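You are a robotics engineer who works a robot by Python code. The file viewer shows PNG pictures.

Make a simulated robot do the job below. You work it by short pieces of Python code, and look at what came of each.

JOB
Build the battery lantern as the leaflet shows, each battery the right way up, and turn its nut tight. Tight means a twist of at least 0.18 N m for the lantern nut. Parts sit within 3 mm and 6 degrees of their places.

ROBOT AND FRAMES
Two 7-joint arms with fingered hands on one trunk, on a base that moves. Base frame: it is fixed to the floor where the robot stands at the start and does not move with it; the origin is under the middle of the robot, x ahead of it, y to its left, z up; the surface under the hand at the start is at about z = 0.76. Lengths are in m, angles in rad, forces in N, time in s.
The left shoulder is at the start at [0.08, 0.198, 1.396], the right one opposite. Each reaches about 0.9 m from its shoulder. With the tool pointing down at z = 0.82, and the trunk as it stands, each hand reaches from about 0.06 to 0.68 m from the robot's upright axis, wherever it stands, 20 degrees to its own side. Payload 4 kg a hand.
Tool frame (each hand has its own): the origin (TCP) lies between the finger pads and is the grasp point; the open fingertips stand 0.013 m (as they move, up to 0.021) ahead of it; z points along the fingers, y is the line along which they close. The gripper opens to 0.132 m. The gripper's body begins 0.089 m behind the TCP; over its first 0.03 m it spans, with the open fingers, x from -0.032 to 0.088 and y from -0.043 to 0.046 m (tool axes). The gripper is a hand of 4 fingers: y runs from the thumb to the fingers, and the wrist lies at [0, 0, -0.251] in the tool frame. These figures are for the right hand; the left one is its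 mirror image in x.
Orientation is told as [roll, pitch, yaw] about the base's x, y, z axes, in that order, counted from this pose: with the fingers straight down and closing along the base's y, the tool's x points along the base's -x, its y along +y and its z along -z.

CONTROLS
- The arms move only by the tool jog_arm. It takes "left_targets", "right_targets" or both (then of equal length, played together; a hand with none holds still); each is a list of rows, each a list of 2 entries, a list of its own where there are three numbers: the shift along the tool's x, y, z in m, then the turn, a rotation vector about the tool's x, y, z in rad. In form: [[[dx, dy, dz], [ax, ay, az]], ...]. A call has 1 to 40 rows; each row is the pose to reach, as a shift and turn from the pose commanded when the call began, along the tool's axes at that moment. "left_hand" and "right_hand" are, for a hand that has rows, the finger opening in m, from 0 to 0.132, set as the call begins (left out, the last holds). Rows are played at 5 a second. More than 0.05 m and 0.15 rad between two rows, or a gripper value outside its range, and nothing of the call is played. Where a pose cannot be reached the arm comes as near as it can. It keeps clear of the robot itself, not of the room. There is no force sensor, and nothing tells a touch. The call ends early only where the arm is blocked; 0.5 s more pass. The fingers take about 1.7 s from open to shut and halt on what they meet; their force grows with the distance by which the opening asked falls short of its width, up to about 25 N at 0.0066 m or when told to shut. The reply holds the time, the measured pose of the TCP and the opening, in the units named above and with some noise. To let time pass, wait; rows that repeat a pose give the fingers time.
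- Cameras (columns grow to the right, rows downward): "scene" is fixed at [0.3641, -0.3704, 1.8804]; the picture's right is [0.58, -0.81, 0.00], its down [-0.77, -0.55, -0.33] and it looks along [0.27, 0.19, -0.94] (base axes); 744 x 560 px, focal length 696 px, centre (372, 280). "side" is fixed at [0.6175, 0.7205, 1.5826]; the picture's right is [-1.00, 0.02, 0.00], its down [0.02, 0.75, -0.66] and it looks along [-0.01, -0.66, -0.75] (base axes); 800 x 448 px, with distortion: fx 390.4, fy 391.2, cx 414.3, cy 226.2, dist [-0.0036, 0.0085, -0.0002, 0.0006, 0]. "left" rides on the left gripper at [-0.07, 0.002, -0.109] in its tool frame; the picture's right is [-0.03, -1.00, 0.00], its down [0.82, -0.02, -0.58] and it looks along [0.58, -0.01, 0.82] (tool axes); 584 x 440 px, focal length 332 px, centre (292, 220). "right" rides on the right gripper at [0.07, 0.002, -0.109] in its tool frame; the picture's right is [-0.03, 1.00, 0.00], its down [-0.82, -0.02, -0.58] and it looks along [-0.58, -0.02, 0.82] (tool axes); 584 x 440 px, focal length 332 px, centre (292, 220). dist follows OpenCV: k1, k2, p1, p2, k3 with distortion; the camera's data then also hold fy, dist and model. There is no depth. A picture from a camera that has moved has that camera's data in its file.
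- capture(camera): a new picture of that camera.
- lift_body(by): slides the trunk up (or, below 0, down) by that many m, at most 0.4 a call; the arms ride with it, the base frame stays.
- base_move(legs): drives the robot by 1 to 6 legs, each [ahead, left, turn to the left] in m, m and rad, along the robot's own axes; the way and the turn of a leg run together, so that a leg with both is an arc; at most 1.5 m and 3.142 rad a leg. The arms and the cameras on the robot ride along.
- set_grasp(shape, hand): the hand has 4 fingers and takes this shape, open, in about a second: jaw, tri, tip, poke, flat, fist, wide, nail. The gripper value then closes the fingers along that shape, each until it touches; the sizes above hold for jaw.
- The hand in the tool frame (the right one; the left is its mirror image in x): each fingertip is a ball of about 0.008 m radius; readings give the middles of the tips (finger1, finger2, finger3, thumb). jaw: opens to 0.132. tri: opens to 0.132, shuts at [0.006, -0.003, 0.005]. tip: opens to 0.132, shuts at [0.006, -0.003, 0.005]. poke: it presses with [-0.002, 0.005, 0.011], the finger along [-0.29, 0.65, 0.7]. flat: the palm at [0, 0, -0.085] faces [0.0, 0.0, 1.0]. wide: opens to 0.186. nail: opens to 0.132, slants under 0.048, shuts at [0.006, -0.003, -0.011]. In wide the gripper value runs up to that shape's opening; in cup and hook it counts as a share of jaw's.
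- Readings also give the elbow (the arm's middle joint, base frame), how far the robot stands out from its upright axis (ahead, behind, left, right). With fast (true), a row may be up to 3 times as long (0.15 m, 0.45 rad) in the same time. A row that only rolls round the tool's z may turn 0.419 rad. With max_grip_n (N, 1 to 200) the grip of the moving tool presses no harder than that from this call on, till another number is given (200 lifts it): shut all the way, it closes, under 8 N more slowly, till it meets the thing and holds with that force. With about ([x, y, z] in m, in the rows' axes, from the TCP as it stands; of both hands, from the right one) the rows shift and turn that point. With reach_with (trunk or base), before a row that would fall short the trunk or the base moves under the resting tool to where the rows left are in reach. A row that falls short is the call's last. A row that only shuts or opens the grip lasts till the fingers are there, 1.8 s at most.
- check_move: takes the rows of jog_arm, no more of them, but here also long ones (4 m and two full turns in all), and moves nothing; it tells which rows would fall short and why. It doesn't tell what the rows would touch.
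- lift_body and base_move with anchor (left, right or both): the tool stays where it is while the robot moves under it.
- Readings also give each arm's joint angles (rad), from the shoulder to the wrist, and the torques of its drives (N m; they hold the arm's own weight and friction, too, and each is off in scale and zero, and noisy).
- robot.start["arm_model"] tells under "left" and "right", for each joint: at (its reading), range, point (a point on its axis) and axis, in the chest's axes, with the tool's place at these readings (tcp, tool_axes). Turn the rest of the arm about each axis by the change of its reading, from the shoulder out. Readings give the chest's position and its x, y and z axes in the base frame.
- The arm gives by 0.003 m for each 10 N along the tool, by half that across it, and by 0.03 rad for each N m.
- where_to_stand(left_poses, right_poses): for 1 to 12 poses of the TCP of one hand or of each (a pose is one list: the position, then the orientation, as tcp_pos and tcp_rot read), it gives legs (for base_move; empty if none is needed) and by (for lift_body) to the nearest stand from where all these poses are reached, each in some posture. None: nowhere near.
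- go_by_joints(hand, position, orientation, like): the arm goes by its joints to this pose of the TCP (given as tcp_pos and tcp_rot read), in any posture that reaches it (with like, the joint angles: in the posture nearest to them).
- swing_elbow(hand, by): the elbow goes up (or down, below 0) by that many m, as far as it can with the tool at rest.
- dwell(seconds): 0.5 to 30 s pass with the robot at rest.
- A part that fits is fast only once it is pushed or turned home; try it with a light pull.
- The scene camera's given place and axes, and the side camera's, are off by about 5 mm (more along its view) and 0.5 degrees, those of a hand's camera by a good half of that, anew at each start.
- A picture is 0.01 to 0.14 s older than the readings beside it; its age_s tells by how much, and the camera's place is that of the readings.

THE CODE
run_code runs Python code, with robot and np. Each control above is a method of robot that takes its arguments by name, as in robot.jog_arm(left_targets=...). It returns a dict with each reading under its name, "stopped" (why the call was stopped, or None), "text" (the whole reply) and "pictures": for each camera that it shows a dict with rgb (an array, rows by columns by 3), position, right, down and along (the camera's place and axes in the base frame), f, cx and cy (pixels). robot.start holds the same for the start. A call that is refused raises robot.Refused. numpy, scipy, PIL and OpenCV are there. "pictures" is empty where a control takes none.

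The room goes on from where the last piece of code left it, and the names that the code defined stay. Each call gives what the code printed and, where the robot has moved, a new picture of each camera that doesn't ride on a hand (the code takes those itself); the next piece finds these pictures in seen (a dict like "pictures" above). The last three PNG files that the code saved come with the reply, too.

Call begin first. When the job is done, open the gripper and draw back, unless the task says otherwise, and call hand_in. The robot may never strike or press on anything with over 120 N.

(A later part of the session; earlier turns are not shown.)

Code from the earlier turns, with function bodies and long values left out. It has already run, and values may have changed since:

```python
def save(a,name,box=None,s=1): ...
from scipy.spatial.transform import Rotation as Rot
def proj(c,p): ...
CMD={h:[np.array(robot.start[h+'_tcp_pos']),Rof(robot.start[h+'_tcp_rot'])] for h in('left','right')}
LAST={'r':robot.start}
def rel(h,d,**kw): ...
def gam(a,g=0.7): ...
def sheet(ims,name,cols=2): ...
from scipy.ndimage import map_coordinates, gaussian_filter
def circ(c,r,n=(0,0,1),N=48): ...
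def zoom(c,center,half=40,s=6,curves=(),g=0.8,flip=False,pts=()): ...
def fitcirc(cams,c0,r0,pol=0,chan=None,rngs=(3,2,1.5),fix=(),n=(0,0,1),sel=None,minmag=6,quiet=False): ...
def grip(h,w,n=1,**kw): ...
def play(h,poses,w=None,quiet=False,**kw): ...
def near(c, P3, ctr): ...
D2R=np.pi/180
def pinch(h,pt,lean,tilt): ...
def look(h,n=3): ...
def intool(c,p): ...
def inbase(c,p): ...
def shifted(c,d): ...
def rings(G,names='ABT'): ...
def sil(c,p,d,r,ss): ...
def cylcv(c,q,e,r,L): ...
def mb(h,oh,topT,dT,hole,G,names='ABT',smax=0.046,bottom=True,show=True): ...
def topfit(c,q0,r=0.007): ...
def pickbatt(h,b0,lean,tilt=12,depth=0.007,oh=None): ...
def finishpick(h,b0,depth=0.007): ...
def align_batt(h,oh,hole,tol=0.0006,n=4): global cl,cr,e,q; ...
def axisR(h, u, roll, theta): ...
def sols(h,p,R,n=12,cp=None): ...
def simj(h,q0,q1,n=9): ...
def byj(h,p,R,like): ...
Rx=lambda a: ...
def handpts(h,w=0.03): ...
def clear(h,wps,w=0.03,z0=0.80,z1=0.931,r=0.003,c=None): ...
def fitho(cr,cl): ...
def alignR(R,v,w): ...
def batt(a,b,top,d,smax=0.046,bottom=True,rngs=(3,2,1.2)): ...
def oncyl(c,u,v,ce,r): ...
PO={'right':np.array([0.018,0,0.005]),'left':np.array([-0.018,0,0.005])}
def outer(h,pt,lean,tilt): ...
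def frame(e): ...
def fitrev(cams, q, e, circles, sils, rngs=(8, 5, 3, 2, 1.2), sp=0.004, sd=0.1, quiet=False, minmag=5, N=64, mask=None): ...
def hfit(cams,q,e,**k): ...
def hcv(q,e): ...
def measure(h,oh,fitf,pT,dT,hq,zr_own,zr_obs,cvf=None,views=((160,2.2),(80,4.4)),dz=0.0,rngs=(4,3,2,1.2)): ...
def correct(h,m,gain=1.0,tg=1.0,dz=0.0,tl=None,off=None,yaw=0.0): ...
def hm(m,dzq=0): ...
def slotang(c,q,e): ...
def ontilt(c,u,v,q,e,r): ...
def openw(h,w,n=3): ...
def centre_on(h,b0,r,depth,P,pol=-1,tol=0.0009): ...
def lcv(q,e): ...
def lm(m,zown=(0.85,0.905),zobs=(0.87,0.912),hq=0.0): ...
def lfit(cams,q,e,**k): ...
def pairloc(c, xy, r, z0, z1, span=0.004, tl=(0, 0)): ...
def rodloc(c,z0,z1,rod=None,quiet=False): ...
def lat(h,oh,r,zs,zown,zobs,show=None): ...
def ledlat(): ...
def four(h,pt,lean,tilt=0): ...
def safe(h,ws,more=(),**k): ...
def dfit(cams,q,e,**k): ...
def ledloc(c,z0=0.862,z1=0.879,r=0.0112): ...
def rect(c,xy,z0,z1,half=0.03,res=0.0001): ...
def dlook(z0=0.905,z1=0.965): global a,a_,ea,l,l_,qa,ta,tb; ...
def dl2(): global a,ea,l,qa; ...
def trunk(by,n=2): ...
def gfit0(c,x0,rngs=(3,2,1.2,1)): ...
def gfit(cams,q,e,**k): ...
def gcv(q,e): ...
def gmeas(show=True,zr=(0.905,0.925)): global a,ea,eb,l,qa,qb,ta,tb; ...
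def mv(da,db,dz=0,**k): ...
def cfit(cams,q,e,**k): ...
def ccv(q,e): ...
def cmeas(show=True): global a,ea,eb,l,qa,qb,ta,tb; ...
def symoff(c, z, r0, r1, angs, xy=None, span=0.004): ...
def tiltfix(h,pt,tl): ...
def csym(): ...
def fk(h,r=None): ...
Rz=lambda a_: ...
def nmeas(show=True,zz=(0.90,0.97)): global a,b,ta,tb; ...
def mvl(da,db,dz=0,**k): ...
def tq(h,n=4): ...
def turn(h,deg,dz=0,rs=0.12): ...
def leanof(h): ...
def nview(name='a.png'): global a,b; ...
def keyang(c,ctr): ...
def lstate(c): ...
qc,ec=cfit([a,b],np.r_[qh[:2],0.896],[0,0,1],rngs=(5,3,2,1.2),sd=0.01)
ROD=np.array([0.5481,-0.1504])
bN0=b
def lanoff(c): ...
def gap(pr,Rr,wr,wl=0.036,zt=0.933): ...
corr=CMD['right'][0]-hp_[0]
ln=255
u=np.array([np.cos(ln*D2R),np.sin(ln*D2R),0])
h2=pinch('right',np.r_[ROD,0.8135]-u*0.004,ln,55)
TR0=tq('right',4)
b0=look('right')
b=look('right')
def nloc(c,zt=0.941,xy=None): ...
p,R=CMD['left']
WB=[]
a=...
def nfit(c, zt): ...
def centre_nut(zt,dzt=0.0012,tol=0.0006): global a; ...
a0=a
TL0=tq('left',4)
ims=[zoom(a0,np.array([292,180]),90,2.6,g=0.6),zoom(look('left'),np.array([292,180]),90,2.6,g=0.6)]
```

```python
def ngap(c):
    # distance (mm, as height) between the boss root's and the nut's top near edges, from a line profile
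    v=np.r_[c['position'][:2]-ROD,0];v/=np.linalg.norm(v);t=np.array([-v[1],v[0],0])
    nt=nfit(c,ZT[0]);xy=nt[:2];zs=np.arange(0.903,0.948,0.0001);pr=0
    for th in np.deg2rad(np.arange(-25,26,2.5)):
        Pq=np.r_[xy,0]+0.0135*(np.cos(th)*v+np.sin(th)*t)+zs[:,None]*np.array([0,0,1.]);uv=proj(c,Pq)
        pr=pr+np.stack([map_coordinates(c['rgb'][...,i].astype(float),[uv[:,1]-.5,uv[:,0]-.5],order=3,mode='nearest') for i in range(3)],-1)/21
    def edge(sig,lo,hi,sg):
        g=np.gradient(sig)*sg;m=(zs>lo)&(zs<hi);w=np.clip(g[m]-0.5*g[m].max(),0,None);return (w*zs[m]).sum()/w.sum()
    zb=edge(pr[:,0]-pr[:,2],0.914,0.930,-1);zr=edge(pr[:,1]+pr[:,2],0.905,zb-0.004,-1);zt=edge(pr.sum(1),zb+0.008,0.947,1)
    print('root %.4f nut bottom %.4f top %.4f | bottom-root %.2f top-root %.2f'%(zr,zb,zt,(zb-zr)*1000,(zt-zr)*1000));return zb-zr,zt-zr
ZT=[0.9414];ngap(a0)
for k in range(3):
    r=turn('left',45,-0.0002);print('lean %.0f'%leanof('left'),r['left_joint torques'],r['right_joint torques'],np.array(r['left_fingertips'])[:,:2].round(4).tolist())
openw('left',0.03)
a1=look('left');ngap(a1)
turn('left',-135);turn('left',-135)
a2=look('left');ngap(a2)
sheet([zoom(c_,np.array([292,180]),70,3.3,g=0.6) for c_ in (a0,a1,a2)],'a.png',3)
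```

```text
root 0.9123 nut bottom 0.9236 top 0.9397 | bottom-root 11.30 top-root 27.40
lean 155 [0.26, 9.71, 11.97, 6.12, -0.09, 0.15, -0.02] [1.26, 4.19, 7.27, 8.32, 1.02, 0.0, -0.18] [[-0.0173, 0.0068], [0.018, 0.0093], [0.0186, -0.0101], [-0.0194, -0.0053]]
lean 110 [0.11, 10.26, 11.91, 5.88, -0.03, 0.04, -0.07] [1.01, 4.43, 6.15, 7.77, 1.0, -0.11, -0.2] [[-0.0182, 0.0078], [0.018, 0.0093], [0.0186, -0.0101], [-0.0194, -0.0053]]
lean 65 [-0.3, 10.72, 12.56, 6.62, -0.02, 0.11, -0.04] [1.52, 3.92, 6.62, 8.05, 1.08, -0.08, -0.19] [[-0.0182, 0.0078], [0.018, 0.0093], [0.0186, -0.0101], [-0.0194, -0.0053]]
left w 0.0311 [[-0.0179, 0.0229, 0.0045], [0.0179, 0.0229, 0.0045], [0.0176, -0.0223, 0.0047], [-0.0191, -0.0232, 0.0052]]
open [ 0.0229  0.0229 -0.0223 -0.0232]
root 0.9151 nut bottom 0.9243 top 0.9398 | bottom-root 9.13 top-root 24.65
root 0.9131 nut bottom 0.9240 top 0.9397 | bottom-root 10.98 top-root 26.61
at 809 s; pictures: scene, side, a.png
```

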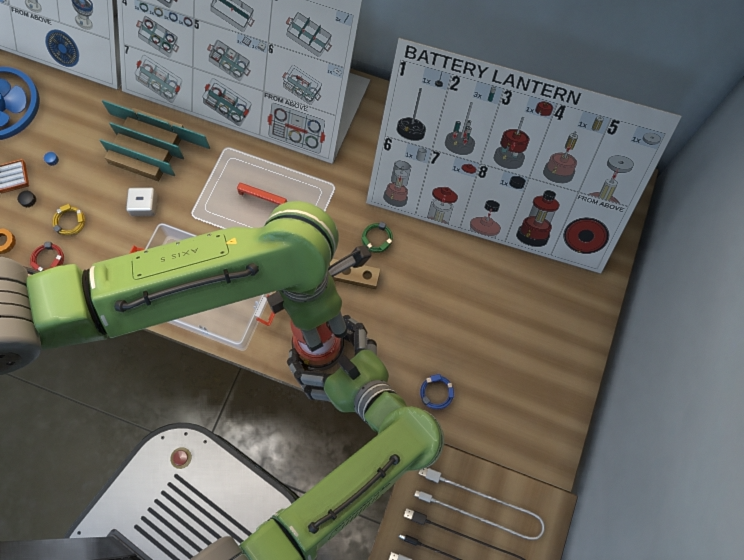

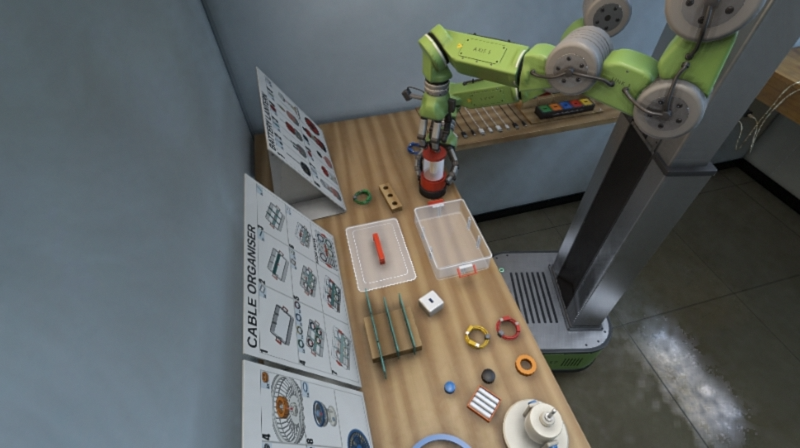

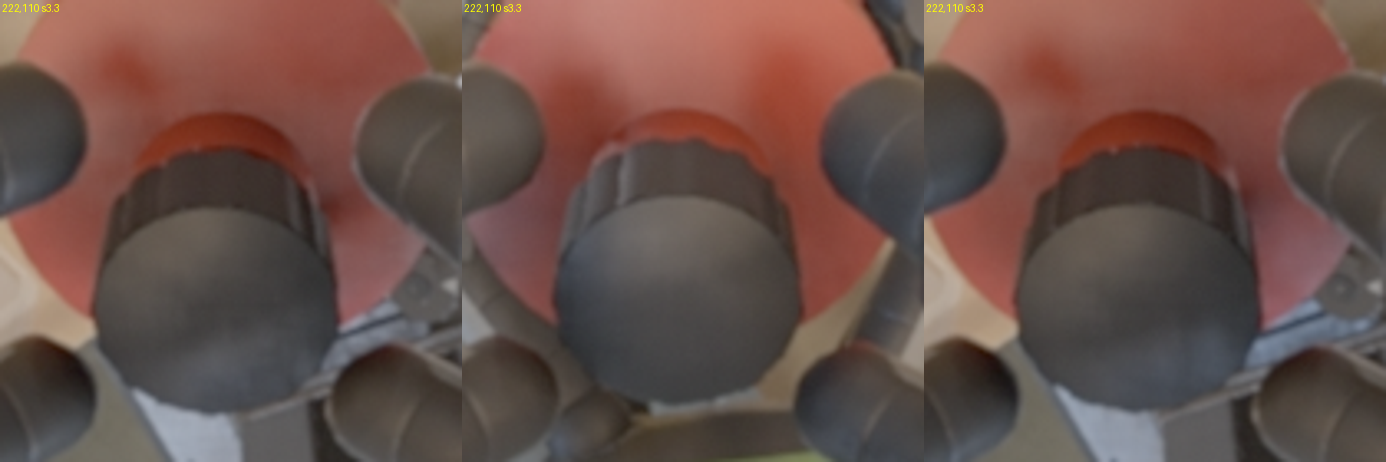

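```python
def stroke(dz=-0.001,sub=30,total=270,lim=0.11,F=8):
    global a
    centre_nut(ZT[0],tol=0.0008)
    grip('left',0.016,1,max_grip_n=F);grip('left',0.0,3)
    log=[];done=0;hit=False
    while done<total:
        r=turn('left',sub,dz*sub/total);done+=sub;T=r['left_joint torques'];log.append((done,T[6],T[3]))
        if abs(T[6]+0.05)>lim:
            T=tq('left',3)
            if abs(T[6]+0.05)>lim*0.8: hit=True;print('twist',T.round(3));break
    print(log);print(np.array(LAST['r']['left_fingertips'])[:,:2].round(4).tolist())
    return done,hit
def back(done):
    global a
    openw('left',0.03)
    while done>0: d=min(135,done);turn('left',-d);done-=d
    a=look('left');return ngap(a)
ZT[0]=0.9405
done,hit=stroke()
if not hit: back(done)
b=look('right');print(lanoff(b),keyang(b,ROD))
sheet([zoom(a,np.array([292,180]),110,2,g=0.6),gam(b['rgb'],0.7)[::-1,::-1][:,72:512]],'a.png')
```

```text
nut in tool [ 0.0001  0.0006 -0.0002]
nut in tool [ 0.0004  0.0004 -0.0011]
left w 0.0165 [[-0.0186, 0.0128, 0.0039], [0.0182, 0.0158, 0.0041], [0.0182, -0.0151, 0.0052], [-0.0179, -0.0133, 0.0042]]
left w 0.003 [[-0.0181, 0.0051, 0.0029], [0.0181, 0.0109, 0.0043], [0.0186, -0.0111, 0.0043], [-0.0193, -0.0039, 0.0046]]
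[(30, -0.12, 5.44), (60, -0.12, 5.38), (90, -0.07, 5.41), (120, -0.09, 5.55), (150, -0.11, 5.66), (180, -0.03, 5.86), (210, -0.15, 6.4), (240, -0.06, 6.32), (270, -0.1, 6.26)]
[[-0.0181, 0.0049], [0.0178, 0.0092], [0.0184, -0.0111], [-0.0192, -0.0022]]
left w 0.03 [[-0.0175, 0.0227, 0.0055], [0.0177, 0.0234, 0.0052], [0.0175, -0.0234, 0.0043], [-0.019, -0.0231, 0.0048]]
open [ 0.0227  0.0234 -0.0234 -0.0231]
root 0.9131 nut bottom 0.9237 top 0.9388 | bottom-root 10.62 top-root 25.76
(array([-0.0093, -0.0008,  0.0069]), np.float64(0.03821178589386887)) (201.0, 17.5)
at 838 s; pictures: scene, side, a.png
```

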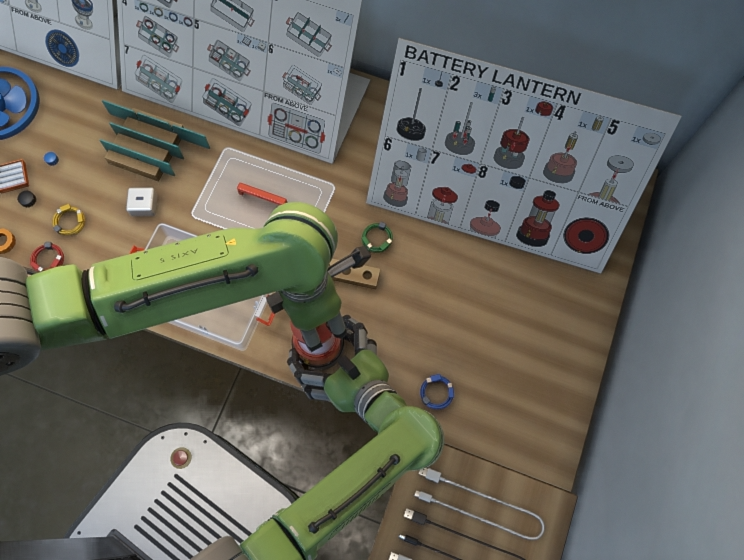

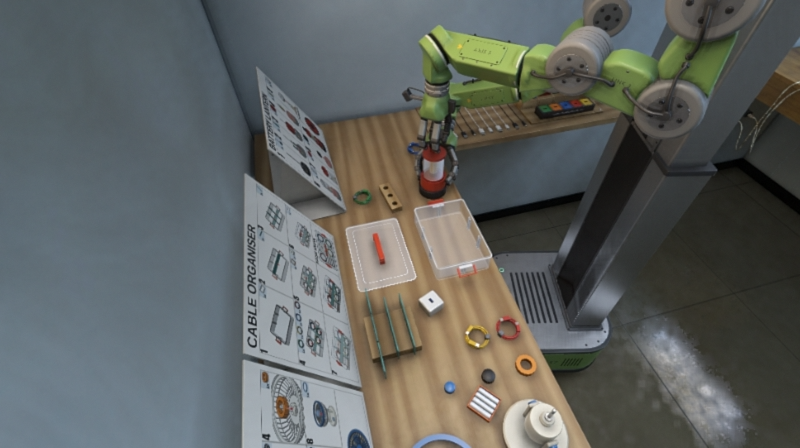

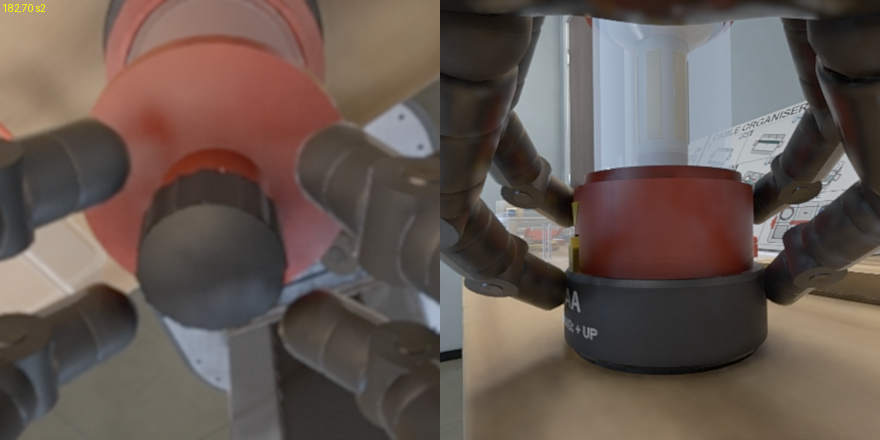

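```python
def centre_nut(zt,dzt=0.0012,tol=0.0006,x0=-0.0005):
    global a
    for i in range(3):
        a=look('left');nt=nfit(a,zt);g=intool(a,nt[:3]);dv=a['tcp'][1]@(g-[x0,0,-dzt]);print('nut in tool',g)
        if np.linalg.norm(dv[:2])<tol and abs(dv[2])<0.0008 or i==2: break
        rel('left',dv*0.7,quiet=True,step=0.002)
ims=[]
for k in range(2):
    ZT[0]-=0.0008
    done,hit=stroke(dz=-0.0009)
    if hit: break
    back(done);ims.append(zoom(a,np.array([292,180]),110,2,g=0.6))
b=look('right');print(lanoff(b),CMD['left'][0],ZT)
sheet(ims+[gam(b['rgb'],0.7)[::-1,::-1][:,72:512]],'a.png',3)
```

```text
nut in tool [-0.0005  0.0003 -0.0014]
left w 0.0161 [[-0.0177, 0.0159, 0.0053], [0.0183, 0.0159, 0.005], [0.0186, -0.0163, 0.0056], [-0.0188, -0.016, 0.0051]]
left w 0.0002 [[-0.0177, 0.0079, 0.0037], [0.0185, 0.0076, 0.0054], [0.0181, -0.0076, 0.0049], [-0.019, -0.0065, 0.005]]
[(30, -0.03, 5.97), (60, -0.08, 6.88), (90, -0.13, 6.81), (120, -0.03, 6.88), (150, -0.04, 7.06), (180, -0.08, 6.97), (210, -0.09, 6.72), (240, -0.02, 6.6), (270, -0.01, 6.6)]
[[-0.0177, 0.0079], [0.0183, 0.0045], [0.0177, -0.0056], [-0.0189, -0.0049]]
left w 0.0313 [[-0.018, 0.0228, 0.0045], [0.0179, 0.0226, 0.0042], [0.0182, -0.0226, 0.0043], [-0.0193, -0.023, 0.005]]
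open [ 0.0228  0.0226 -0.0226 -0.023 ]
root 0.9127 nut bottom 0.9227 top 0.9381 | bottom-root 9.98 top-root 25.38
nut in tool [-0.0001  0.0011 -0.0022]
nut in tool [0.0015 0.0001 0.0001]
nut in tool [-0.0014  0.0005 -0.0018]
left w 0.0145 [[-0.0183, 0.0147, 0.0049], [0.0185, 0.0146, 0.0048], [0.0184, -0.0155, 0.0048], [-0.0185, -0.0155, 0.0054]]
left w 0.0032 [[-0.0178, 0.0101, 0.005], [0.0183, 0.0081, 0.0062], [0.0173, -0.0081, 0.0046], [-0.0196, -0.01, 0.0049]]
[(30, -0.07, 5.8), (60, -0.02, 5.51), (90, -0.1, 5.59), (120, -0.09, 5.76), (150, -0.03, 5.45), (180, -0.03, 5.28), (210, -0.01, 5.45), (240, -0.12, 5.65), (270, -0.04, 5.23)]
[[-0.0178, 0.0101], [0.018, 0.0078], [0.018, -0.0079], [-0.0194, -0.0079]]
left w 0.0312 [[-0.0181, 0.0225, 0.005], [0.0179, 0.0227, 0.0043], [0.0186, -0.024, 0.0051], [-0.0186, -0.023, 0.0052]]
open [ 0.0225  0.0227 -0.024  -0.023 ]
root 0.9124 nut bottom 0.9219 top 0.9372 | bottom-root 9.53 top-root 24.82
(array([-0.009 , -0.0005,  0.007 ]), np.float64(0.03796590606417834)) [ 0.5471 -0.1492  0.9357] [0.9389]
at 896 s; pictures: scene, side, a.png
```

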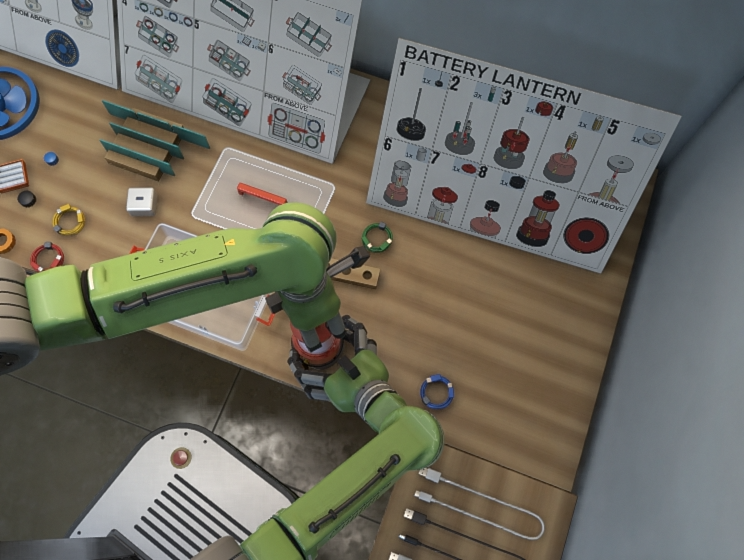

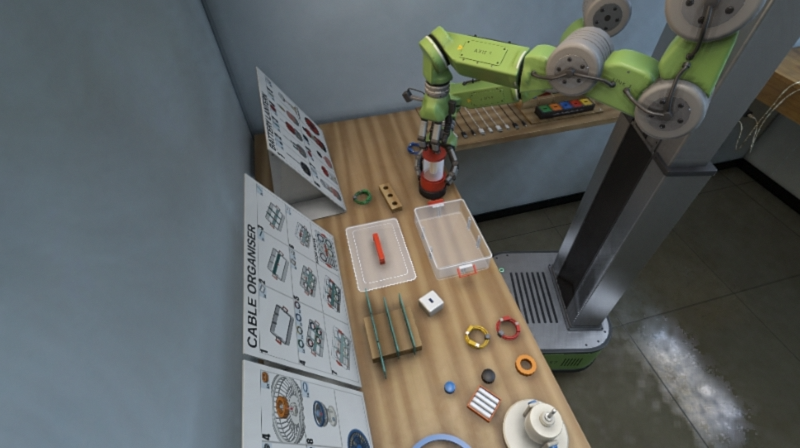

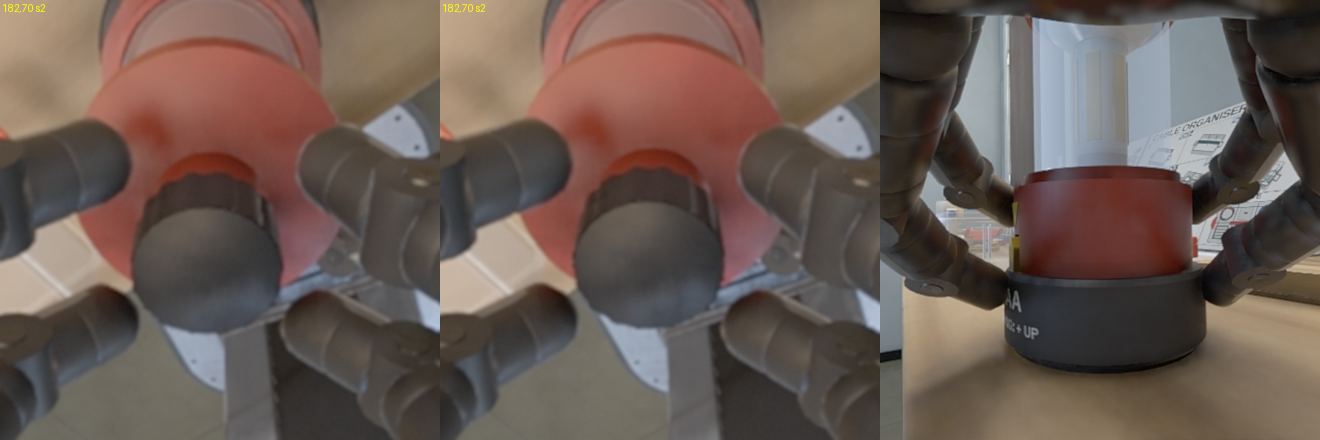

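```python
ims=[]
for k in range(2):
    ZT[0]-=0.0007
    done,hit=stroke(dz=-0.0008,sub=22.5)
    if hit: break
    back(done);ims.append(zoom(a,np.array([292,180]),110,2,g=0.6))
a=look('left');ims.append(zoom(a,np.array([292,180]),110,2,g=0.6))
b=look('right');print(lanoff(b),CMD['left'][0],ZT,done,hit,leanof('left'))
sheet(ims+[gam(b['rgb'],0.7)[::-1,::-1][:,72:512]],'a.png',2)
```

```text
nut in tool [-0.0008  0.0007 -0.0013]
left w 0.0158 [[-0.0181, 0.0119, 0.0044], [0.0178, 0.0117, 0.0037], [0.0182, -0.013, 0.0036], [-0.0186, -0.0128, 0.0041]]
left w 0.0022 [[-0.0187, -0.0009, 0.0036], [0.0176, 0.006, 0.0036], [0.0179, 0.0003, 0.0031], [-0.018, -0.0075, 0.0033]]
twist [-0.703  7.153  9.1    4.127  0.157  0.14  -0.23 ]
[(22.5, 0.02, 4.9), (45.0, -0.1, 5.28), (67.5, -0.07, 5.27), (90.0, -0.07, 4.89), (112.5, -0.03, 4.91), (135.0, -0.01, 4.5), (157.5, -0.08, 4.75), (180.0, -0.02, 4.31), (202.5, -0.12, 4.51), (225.0, -0.16, 4.48), (247.5, -0.28, 4.71)]
[[-0.0176, -0.0044], [0.0172, 0.0167], [0.0182, 0.0034], [-0.0185, -0.0174]]
(array([-0.0092, -0.0005,  0.0076]), np.float64(0.037951053051272846)) [ 0.5471 -0.1492  0.935 ] [0.9381999999999999] 247.5 True 87.50000000000009
at 915 s; pictures: scene, side, a.png
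```

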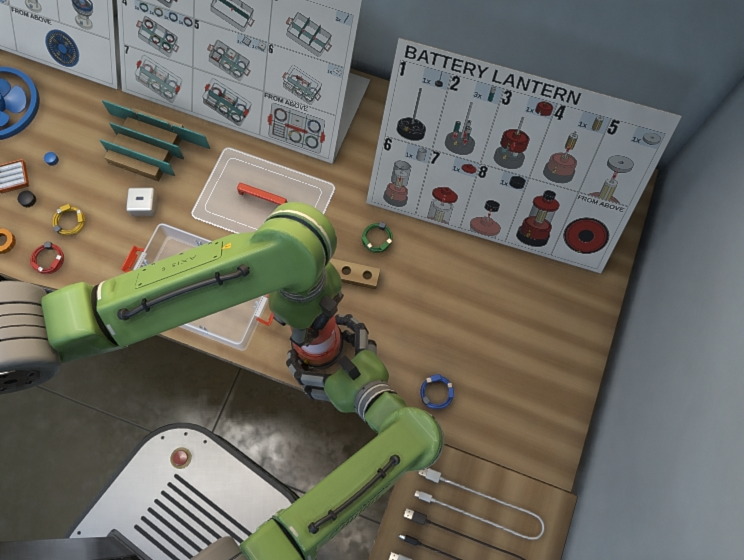

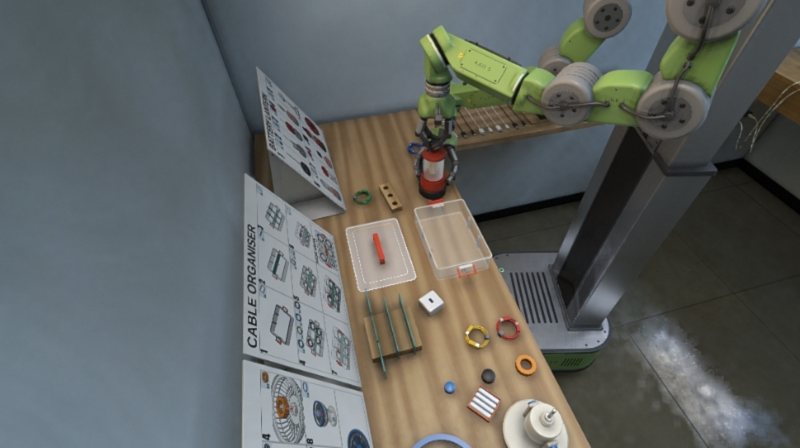

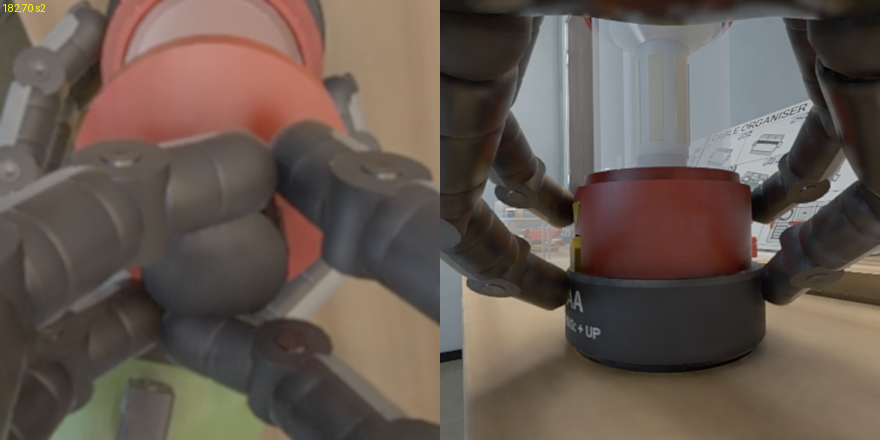

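```python
turn('left',-12)
print(tq('left',2).round(2),np.array(LAST['r']['left_fingertips'])[:,:2].round(4).tolist())
openw('left',0.04)
print(tq('left',2).round(2))
rel('left',[0,0,0.025],step=0.005,quiet=True)
turn('left',-100);turn('left',-(295-leanof('left')))
a=look('left');print(leanof('left'));ZT[0]=0.9375
def gap2(pl,Rl,wl):
    A=handpts('right',0.07);PA=CMD['right'][0]+A[:,:3]@CMD['right'][1].T;B=handpts('left',wl);PB=pl+B[:,:3]@Rl.T
    return round((np.linalg.norm(PA[:,None]-PB[None],axis=2)-A[:,3][:,None]-B[:,3][None]).min()*1000)
print([(ln_,gap2(*outer('left',np.r_[ROD,0.9305],ln_,0),0.04)) for ln_ in range(300,170,-15)])
save(zoom(a,np.array([292,160]),140,2.5,g=0.6),'a.png')
```

```text
[-1.07  6.1   6.8   2.62  0.52  0.95 -0.01] [[-0.0178, -0.0045], [0.0187, 0.018], [0.0184, 0.0053], [-0.0173, -0.0171]]
left w 0.0409 [[-0.0173, 0.0286, 0.0043], [0.0184, 0.0283, 0.0046], [0.0185, -0.0282, 0.0053], [-0.0182, -0.028, 0.0046]]
open [ 0.0286  0.0283 -0.0282 -0.028 ]
[-0.3   9.08 11.1   5.5  -0.   -0.02 -0.04]
295.0
[(300, 36), (285, 44), (270, 52), (255, 59), (240, 54), (225, 46), (210, 38), (195, 31), (180, 26)]
at 929 s; pictures: scene, side, a.png
```

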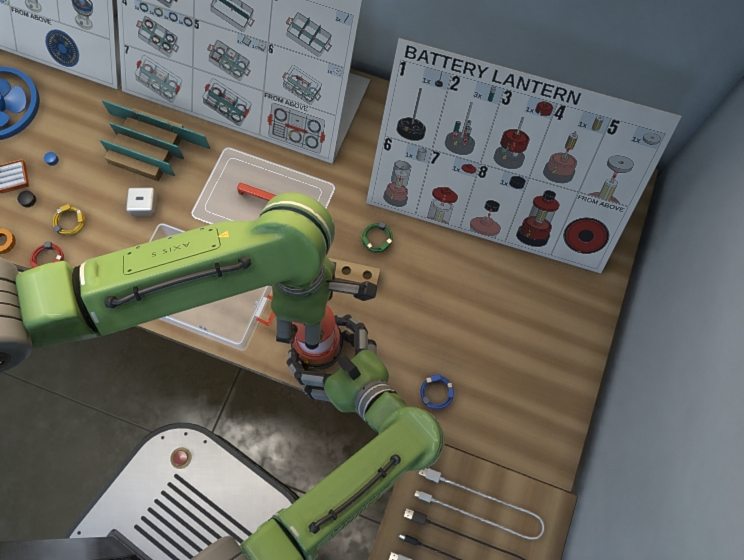

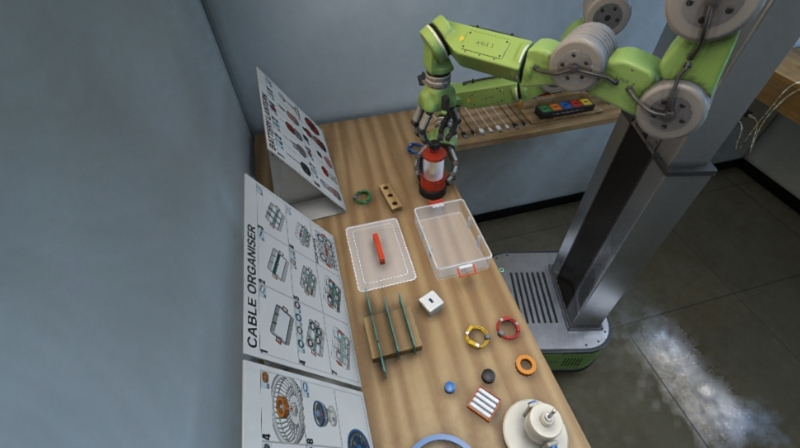

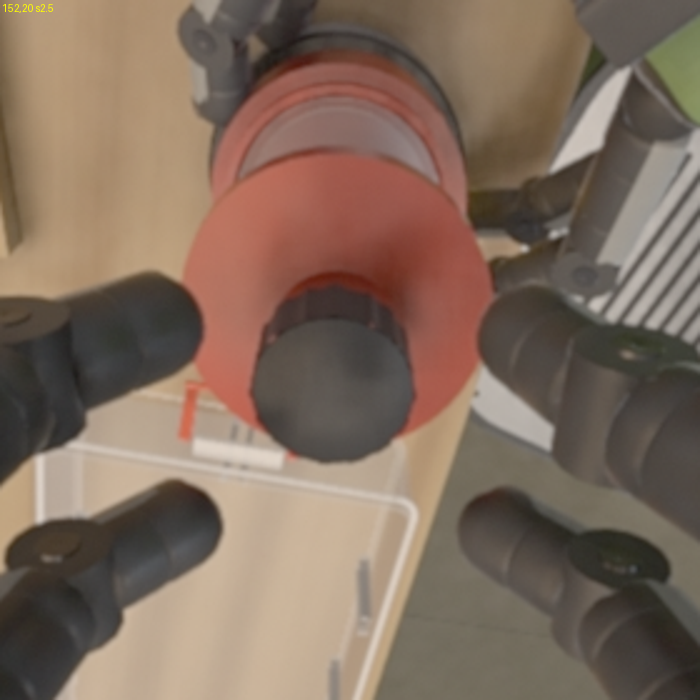

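```python
grip('right',0.050,2,max_grip_n=18)
a=look('left');nt=nfit(a,ZT[0]);print(nt,intool(a,nt[:3]))
NXY=nt[:2].copy();tgt=PO['left']-[0,0,0.0072]
dv=a['tcp'][1]@(intool(a,nt[:3])-tgt);print(dv)
safe('left',[(CMD['left'][0]+[dv[0],dv[1],0],CMD['left'][1]),(CMD['left'][0]+dv,CMD['left'][1])],step=0.005,quiet=True)
for i in range(4):
    a=look('left');nt=fitcirc([a],np.r_[NXY,ZT[0]],0.0143,0,fix=(2,3),rngs=(4,2,1.2),quiet=True,minmag=4);g=intool(a,nt[:3]);dv=a['tcp'][1]@(g-tgt);print(g)
    if np.linalg.norm(dv[:2])<0.0006 and abs(dv[2])<0.0008 or i==3: break
    rel('left',dv*0.65,quiet=True,step=0.002)
def jac(h,pt,r=None):
    r=r or LAST['r'];m=robot.start['arm_model'][h];q=np.array(r[h+'_joint angles']);P=np.array(m['point']+[m['tcp']],float);A=np.array(m['axis'],float);A/=np.linalg.norm(A,axis=1)[:,None]
    for i in range(7):
        Rr=Rot.from_rotvec(A[i]*(q[i]-m['at'][i])).as_matrix()
        P[i+1:]=(P[i+1:]-P[i])@Rr.T+P[i];A[i+1:]=A[i+1:]@Rr.T
    C=np.array(r['chest axes']);P=P@C+r['chest position'];A=A@C
    P=P+(np.array(r[h+'_tcp_pos'])-P[7])
    return np.hstack([np.cross(A,np.array(pt)-P[:7]),A])   # tau = this @ [F,M]
def wrench(dT,pt,h='left'):
    J=jac(h,pt);sg=np.array([0.08,0.2,0.2,0.15,0.04,0.04,0.015])
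    pr=np.diag([1/30,1/30,1/30,1/0.15,1/0.15,1/3.])
    W=np.linalg.lstsq(np.vstack([J/sg[:,None],pr]),np.r_[dT/sg,np.zeros(6)],rcond=None)[0];return W
TB=tq('left',10);TRB=np.array(LAST['r']['right_joint torques']);print(TB.round(3))
save(zoom(a,nt[:3],110,3,[circ(nt[:3],.0143)],g=0.6),'a.png')
```

```text
right w 0.0656 [[0.0184, 0.041, 0.0049], [-0.018, 0.04, 0.0047], [-0.0183, -0.0414, 0.0051], [0.0191, -0.0419, 0.0044]]
[ 0.5488 -0.1467  0.9375  0.0143] [0.0017 0.0022 0.023 ]
[-0.0063  0.0187 -0.0253]
[-0.0183  0.0001 -0.0021]
[-0.285  8.363 11.194  5.447  0.033  0.04  -0.04 ]
at 938 s; pictures: scene, side, a.png
```

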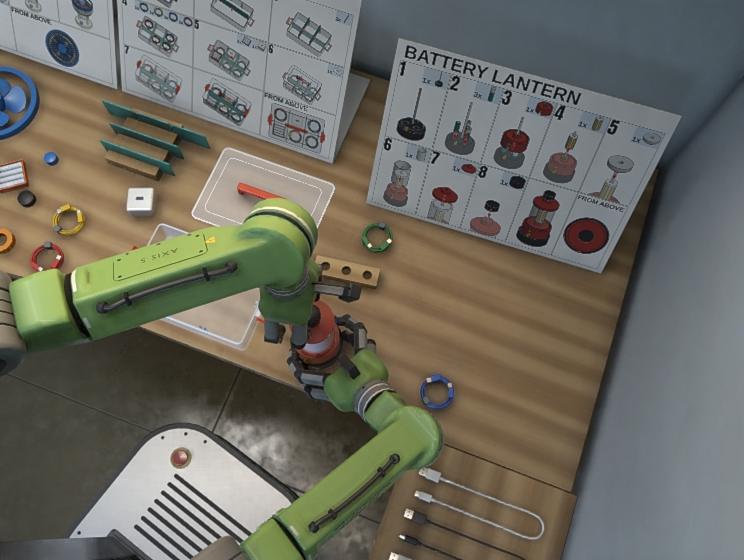

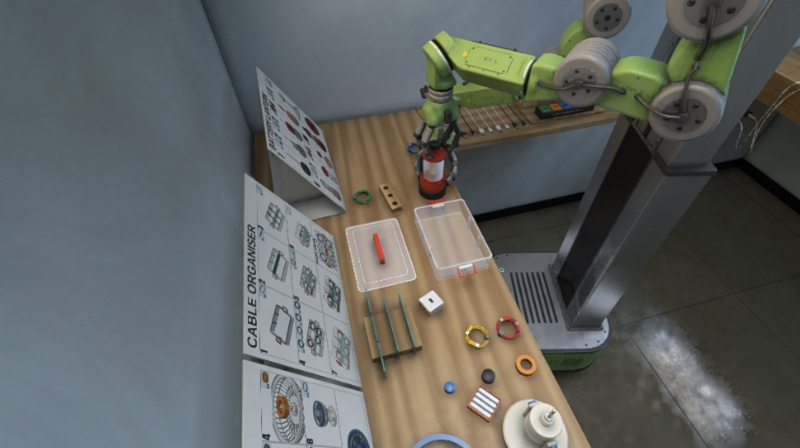

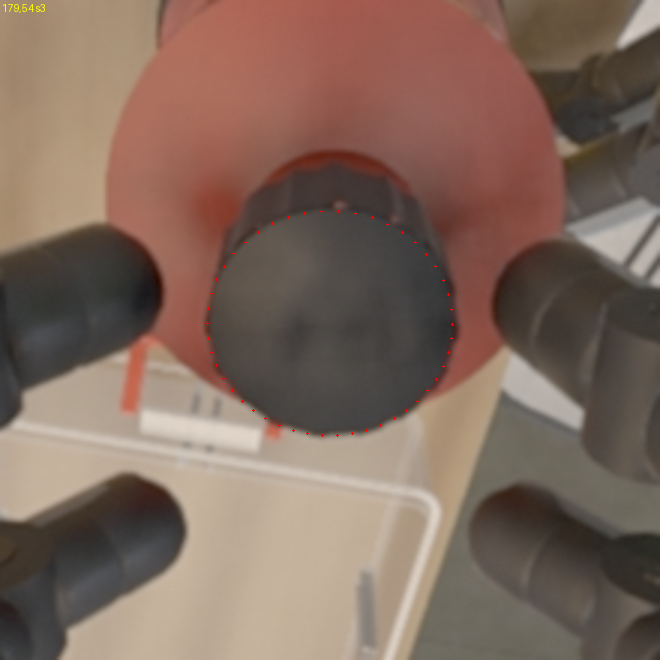

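```python
grip('left',0.031,1,max_grip_n=22);grip('left',0.008,3)
NC=np.r_[nt[:2],0.930]
def turnp(deg,rs=0.03):
    p,R=CMD['left'];c0=p+R@PO['left'];n=int(np.ceil(abs(deg)*D2R/rs))
    return play('left',[(c0-Rz(-deg*D2R*k/n)@R@PO['left'],Rz(-deg*D2R*k/n)@R) for k in range(1,n+1)],None,True)
def rep(tag,n=3):
    T=tq('left',n);W=wrench(T-TB,NC);print(tag,'dT',(T-TB).round(2),'F',W[:3].round(1),'M',W[3:].round(3),np.array(LAST['r']['left_fingertips'])[[0,3],:2].round(4).tolist());return W
W=rep('0');tot=0;ims=[zoom(look('left'),NC+[0,0,0.007],110,2,g=0.6)]
while tot<50:
    turnp(5);tot+=5;W=rep(tot)
    if -W[5]>0.29 or np.linalg.norm(W[:3])>25: break
ims.append(zoom(look('left'),NC+[0,0,0.007],110,2,g=0.6));b=look('right')
sheet(ims+[gam(b['rgb'],0.7)[::-1,::-1][:,72:512]],'a.png',3)
```

```text
left w 0.0308 [[-0.0184, 0.024, 0.0045], [0.0181, 0.0223, 0.0047], [0.0175, -0.0234, 0.0046], [-0.018, -0.0236, 0.0046]]
left w 0.0217 [[-0.0188, 0.0196, 0.0048], [0.0177, 0.0046, 0.0004], [0.0179, -0.0055, 0.0003], [-0.0182, -0.0194, 0.0046]]
0 dT [ 0.12  0.76  0.79  0.58 -0.03  0.07  0.06] F [0.2 0.  1.5] M [ 0.008 -0.009  0.056] [[-0.0188, 0.0196], [-0.0182, -0.0194]]
5 dT [-0.12  0.52  0.48  0.33  0.07  0.05 -0.05] F [ 0.1 -0.3  0.9] M [-0.012  0.019 -0.05 ] [[-0.0188, 0.0196], [-0.0193, -0.0185]]
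10 dT [-0.11  0.41  0.38  0.32  0.08  0.04 -0.06] F [ 0.  -0.2  0.8] M [-0.029  0.022 -0.056] [[-0.0179, 0.0202], [-0.0193, -0.0185]]
15 dT [-0.18  0.48  0.38  0.23  0.08  0.02 -0.05] F [-0.1 -0.3  0.8] M [ 0.018  0.021 -0.051] [[-0.0176, 0.0193], [-0.0193, -0.0185]]
20 dT [-0.15  0.72  0.49  0.4   0.08  0.15 -0.05] F [ 0.6 -0.7  0.6] M [ 0.007  0.026 -0.059] [[-0.0176, 0.0193], [-0.0193, -0.0185]]
25 dT [ 0.18  1.71  1.64  1.09 -0.07 -0.04 -0.05] F [0.4 0.4 3.5] M [ 0.016  0.031 -0.061] [[-0.0177, 0.0194], [-0.0193, -0.0185]]
30 dT [ 0.09  1.57  1.51  0.91 -0.   -0.17 -0.08] F [-0.2  0.6  3.8] M [ 0.011  0.066 -0.075] [[-0.018, 0.0191], [-0.0183, -0.0192]]
35 dT [ 0.21  1.88  1.67  1.22 -0.1   0.06 -0.05] F [1.  0.  3.2] M [ 0.018  0.026 -0.067] [[-0.0177, 0.0187], [-0.0183, -0.0192]]
40 dT [ 0.15  1.95  1.54  1.05 -0.04 -0.02 -0.09] F [0.8 0.1 3.3] M [ 0.027  0.091 -0.1  ] [[-0.0181, 0.019], [-0.0183, -0.0192]]
45 dT [ 0.18  2.17  1.75  1.27 -0.07  0.1  -0.08] F [ 1.3 -0.2  3.3] M [ 0.026  0.061 -0.101] [[-0.0181, 0.019], [-0.0183, -0.0192]]
50 dT [ 0.12  1.27  0.77  0.61 -0.04  0.04 -0.09] F [ 1.  -0.1  1.5] M [ 0.007  0.091 -0.105] [[-0.0181, 0.019], [-0.0189, -0.0191]]
at 970 s; pictures: scene, side, a.png
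```

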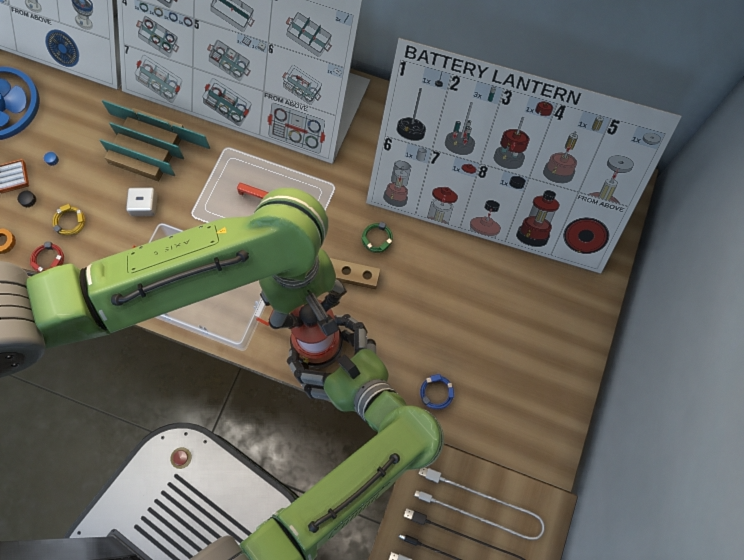

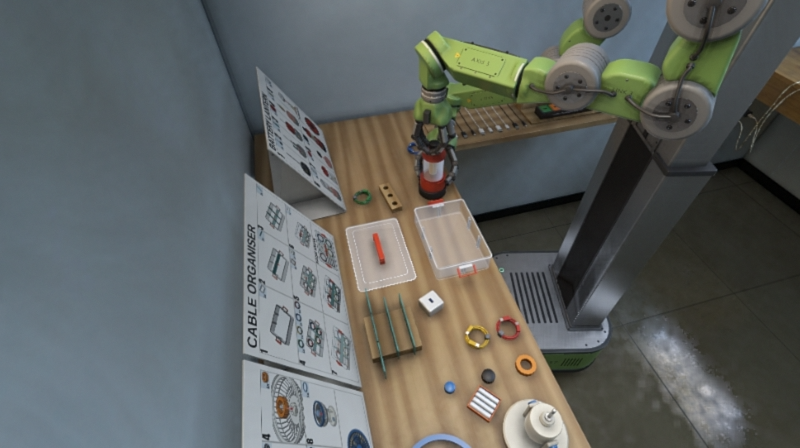

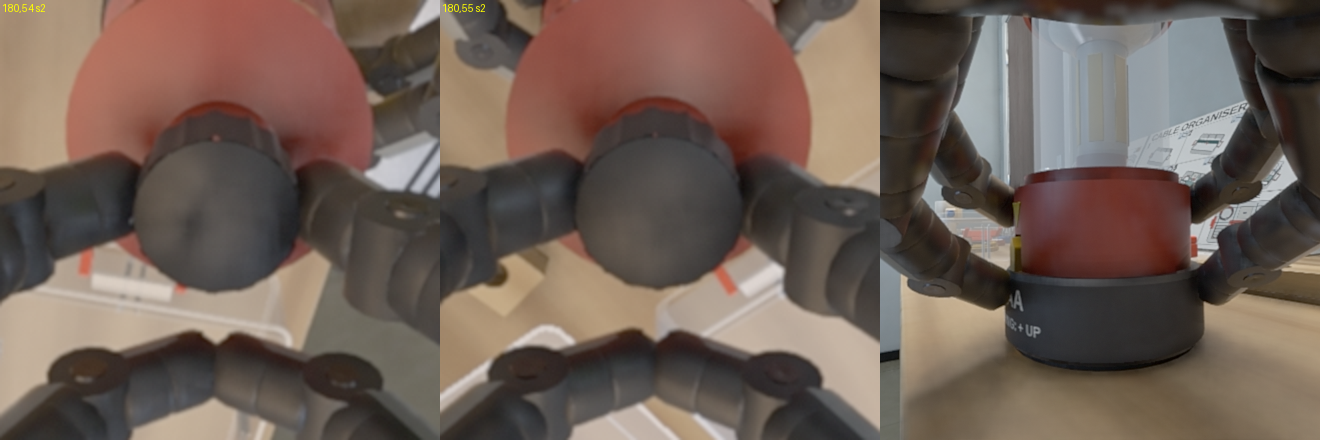

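```python
while tot<110:
    turnp(10);tot+=10;W=rep(tot)
    if -W[5]>0.29 or np.linalg.norm(W[:3])>25: break
ims=[ims[-1],zoom(look('left'),NC+[0,0,0.007],110,2,g=0.6)];b=look('right');print(leanof('left'))
sheet(ims+[gam(b['rgb'],0.7)[::-1,::-1][:,72:512]],'a.png',3)
```

```text
60 dT [ 0.03  1.66  0.99  0.78 -0.    0.08 -0.12] F [ 1.2 -0.4  1.9] M [ 0.031  0.11  -0.147] [[-0.0181, 0.019], [-0.0174, -0.0192]]
70 dT [-0.19  1.29  0.17  0.44  0.04  0.33  0.03] F [ 1.7 -1.7 -0.1] M [ 0.147  0.079 -0.018] [[-0.0181, 0.0217], [-0.0182, -0.0187]]
80 dT [-0.4   1.35  0.3   0.25  0.16  0.02 -0.25] F [ 0.9 -1.   0.9] M [ 0.076  0.186 -0.271] [[-0.0181, 0.0217], [-0.0193, -0.0193]]
90 dT [-0.62  0.54 -0.24 -0.11  0.22  0.06 -0.27] F [ 0.5 -1.2 -0.4] M [ 0.069  0.122 -0.297] [[-0.0181, 0.0217], [-0.0193, -0.0193]]
205.00000000000003
at 985 s; pictures: scene, side, a.png
```

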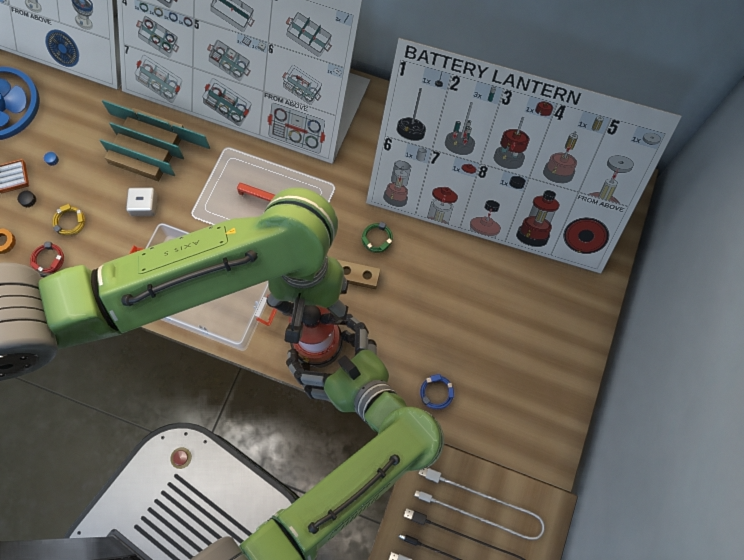

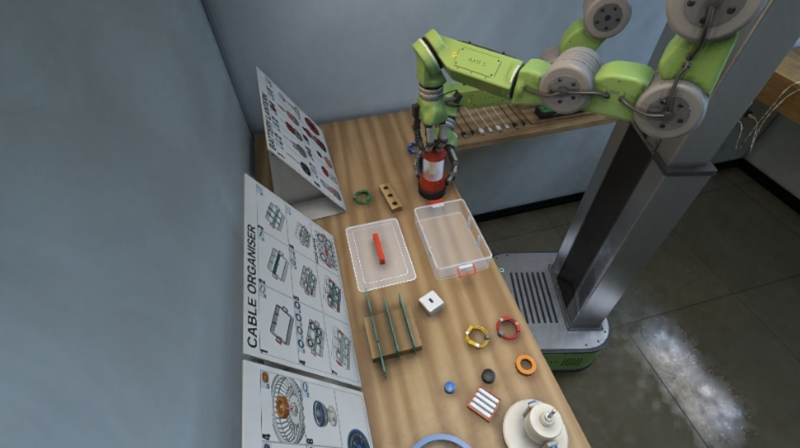

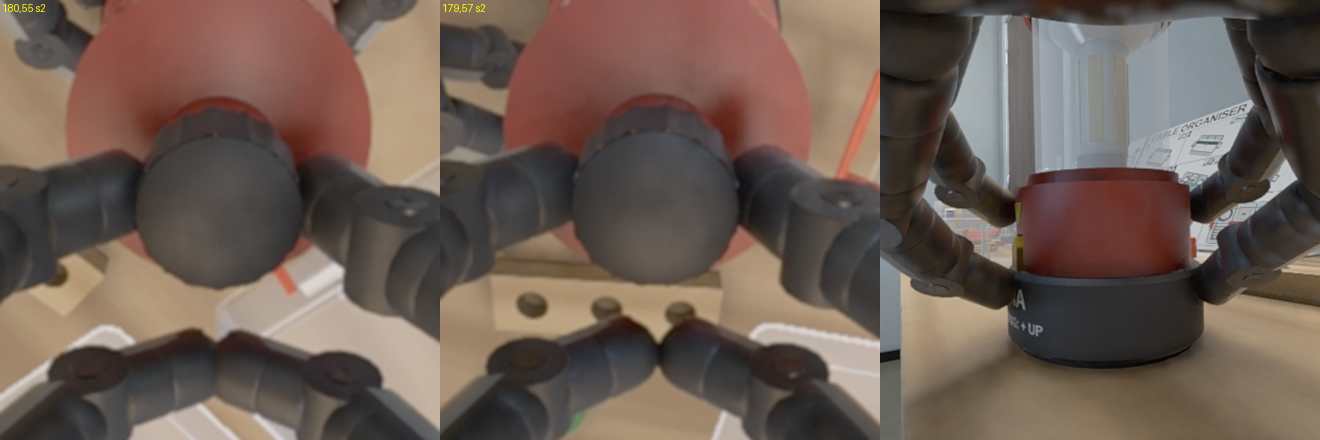

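```python
T1=tq('left',8);print((T1-TB).round(3),wrench(T1-TB,NC).round(3))
c1=look('left')
turnp(4);tot+=4
T2=tq('left',8);print((T2-TB).round(3),wrench(T2-TB,NC).round(3))
c2=look('left');b=look('right')
openw('left',0.042)
T3=tq('left',10);c3=look('left')
print('baseline',T3.round(3),'with fresh baseline',wrench(T1-T3,NC).round(3),wrench(T2-T3,NC).round(3))
sheet([zoom(c_,NC+[0,0,0.007],66,3.33,g=0.55)[:439,:439] for c_ in (c1,c2,c3)],'a.png',3)
save(gam(b['rgb'],0.7)[::-1,::-1],'b.png',s=1.4)
```

```text
[-0.54   1.082  0.194  0.137  0.216  0.052 -0.216] [ 0.506 -1.182  0.641  0.087  0.15  -0.24 ]
[-0.546  1.486  0.327  0.299  0.218  0.142 -0.243] [ 1.132 -1.549  0.684  0.095  0.181 -0.275]
left w 0.0423 [[-0.0176, 0.0296, 0.0052], [0.0182, 0.0289, 0.005], [0.0179, -0.029, 0.0051], [-0.0179, -0.0295, 0.0049]]
open [ 0.0296  0.0289 -0.029  -0.0295]
baseline [-0.278  9.459 11.208  5.484  0.024 -0.013 -0.041] with fresh baseline [-0.128 -0.79  -0.183 -0.054 -0.024 -0.228] [ 0.493 -1.156 -0.146 -0.044  0.008 -0.264]
at 1003 s; pictures: scene, side, a.png, b.png
```

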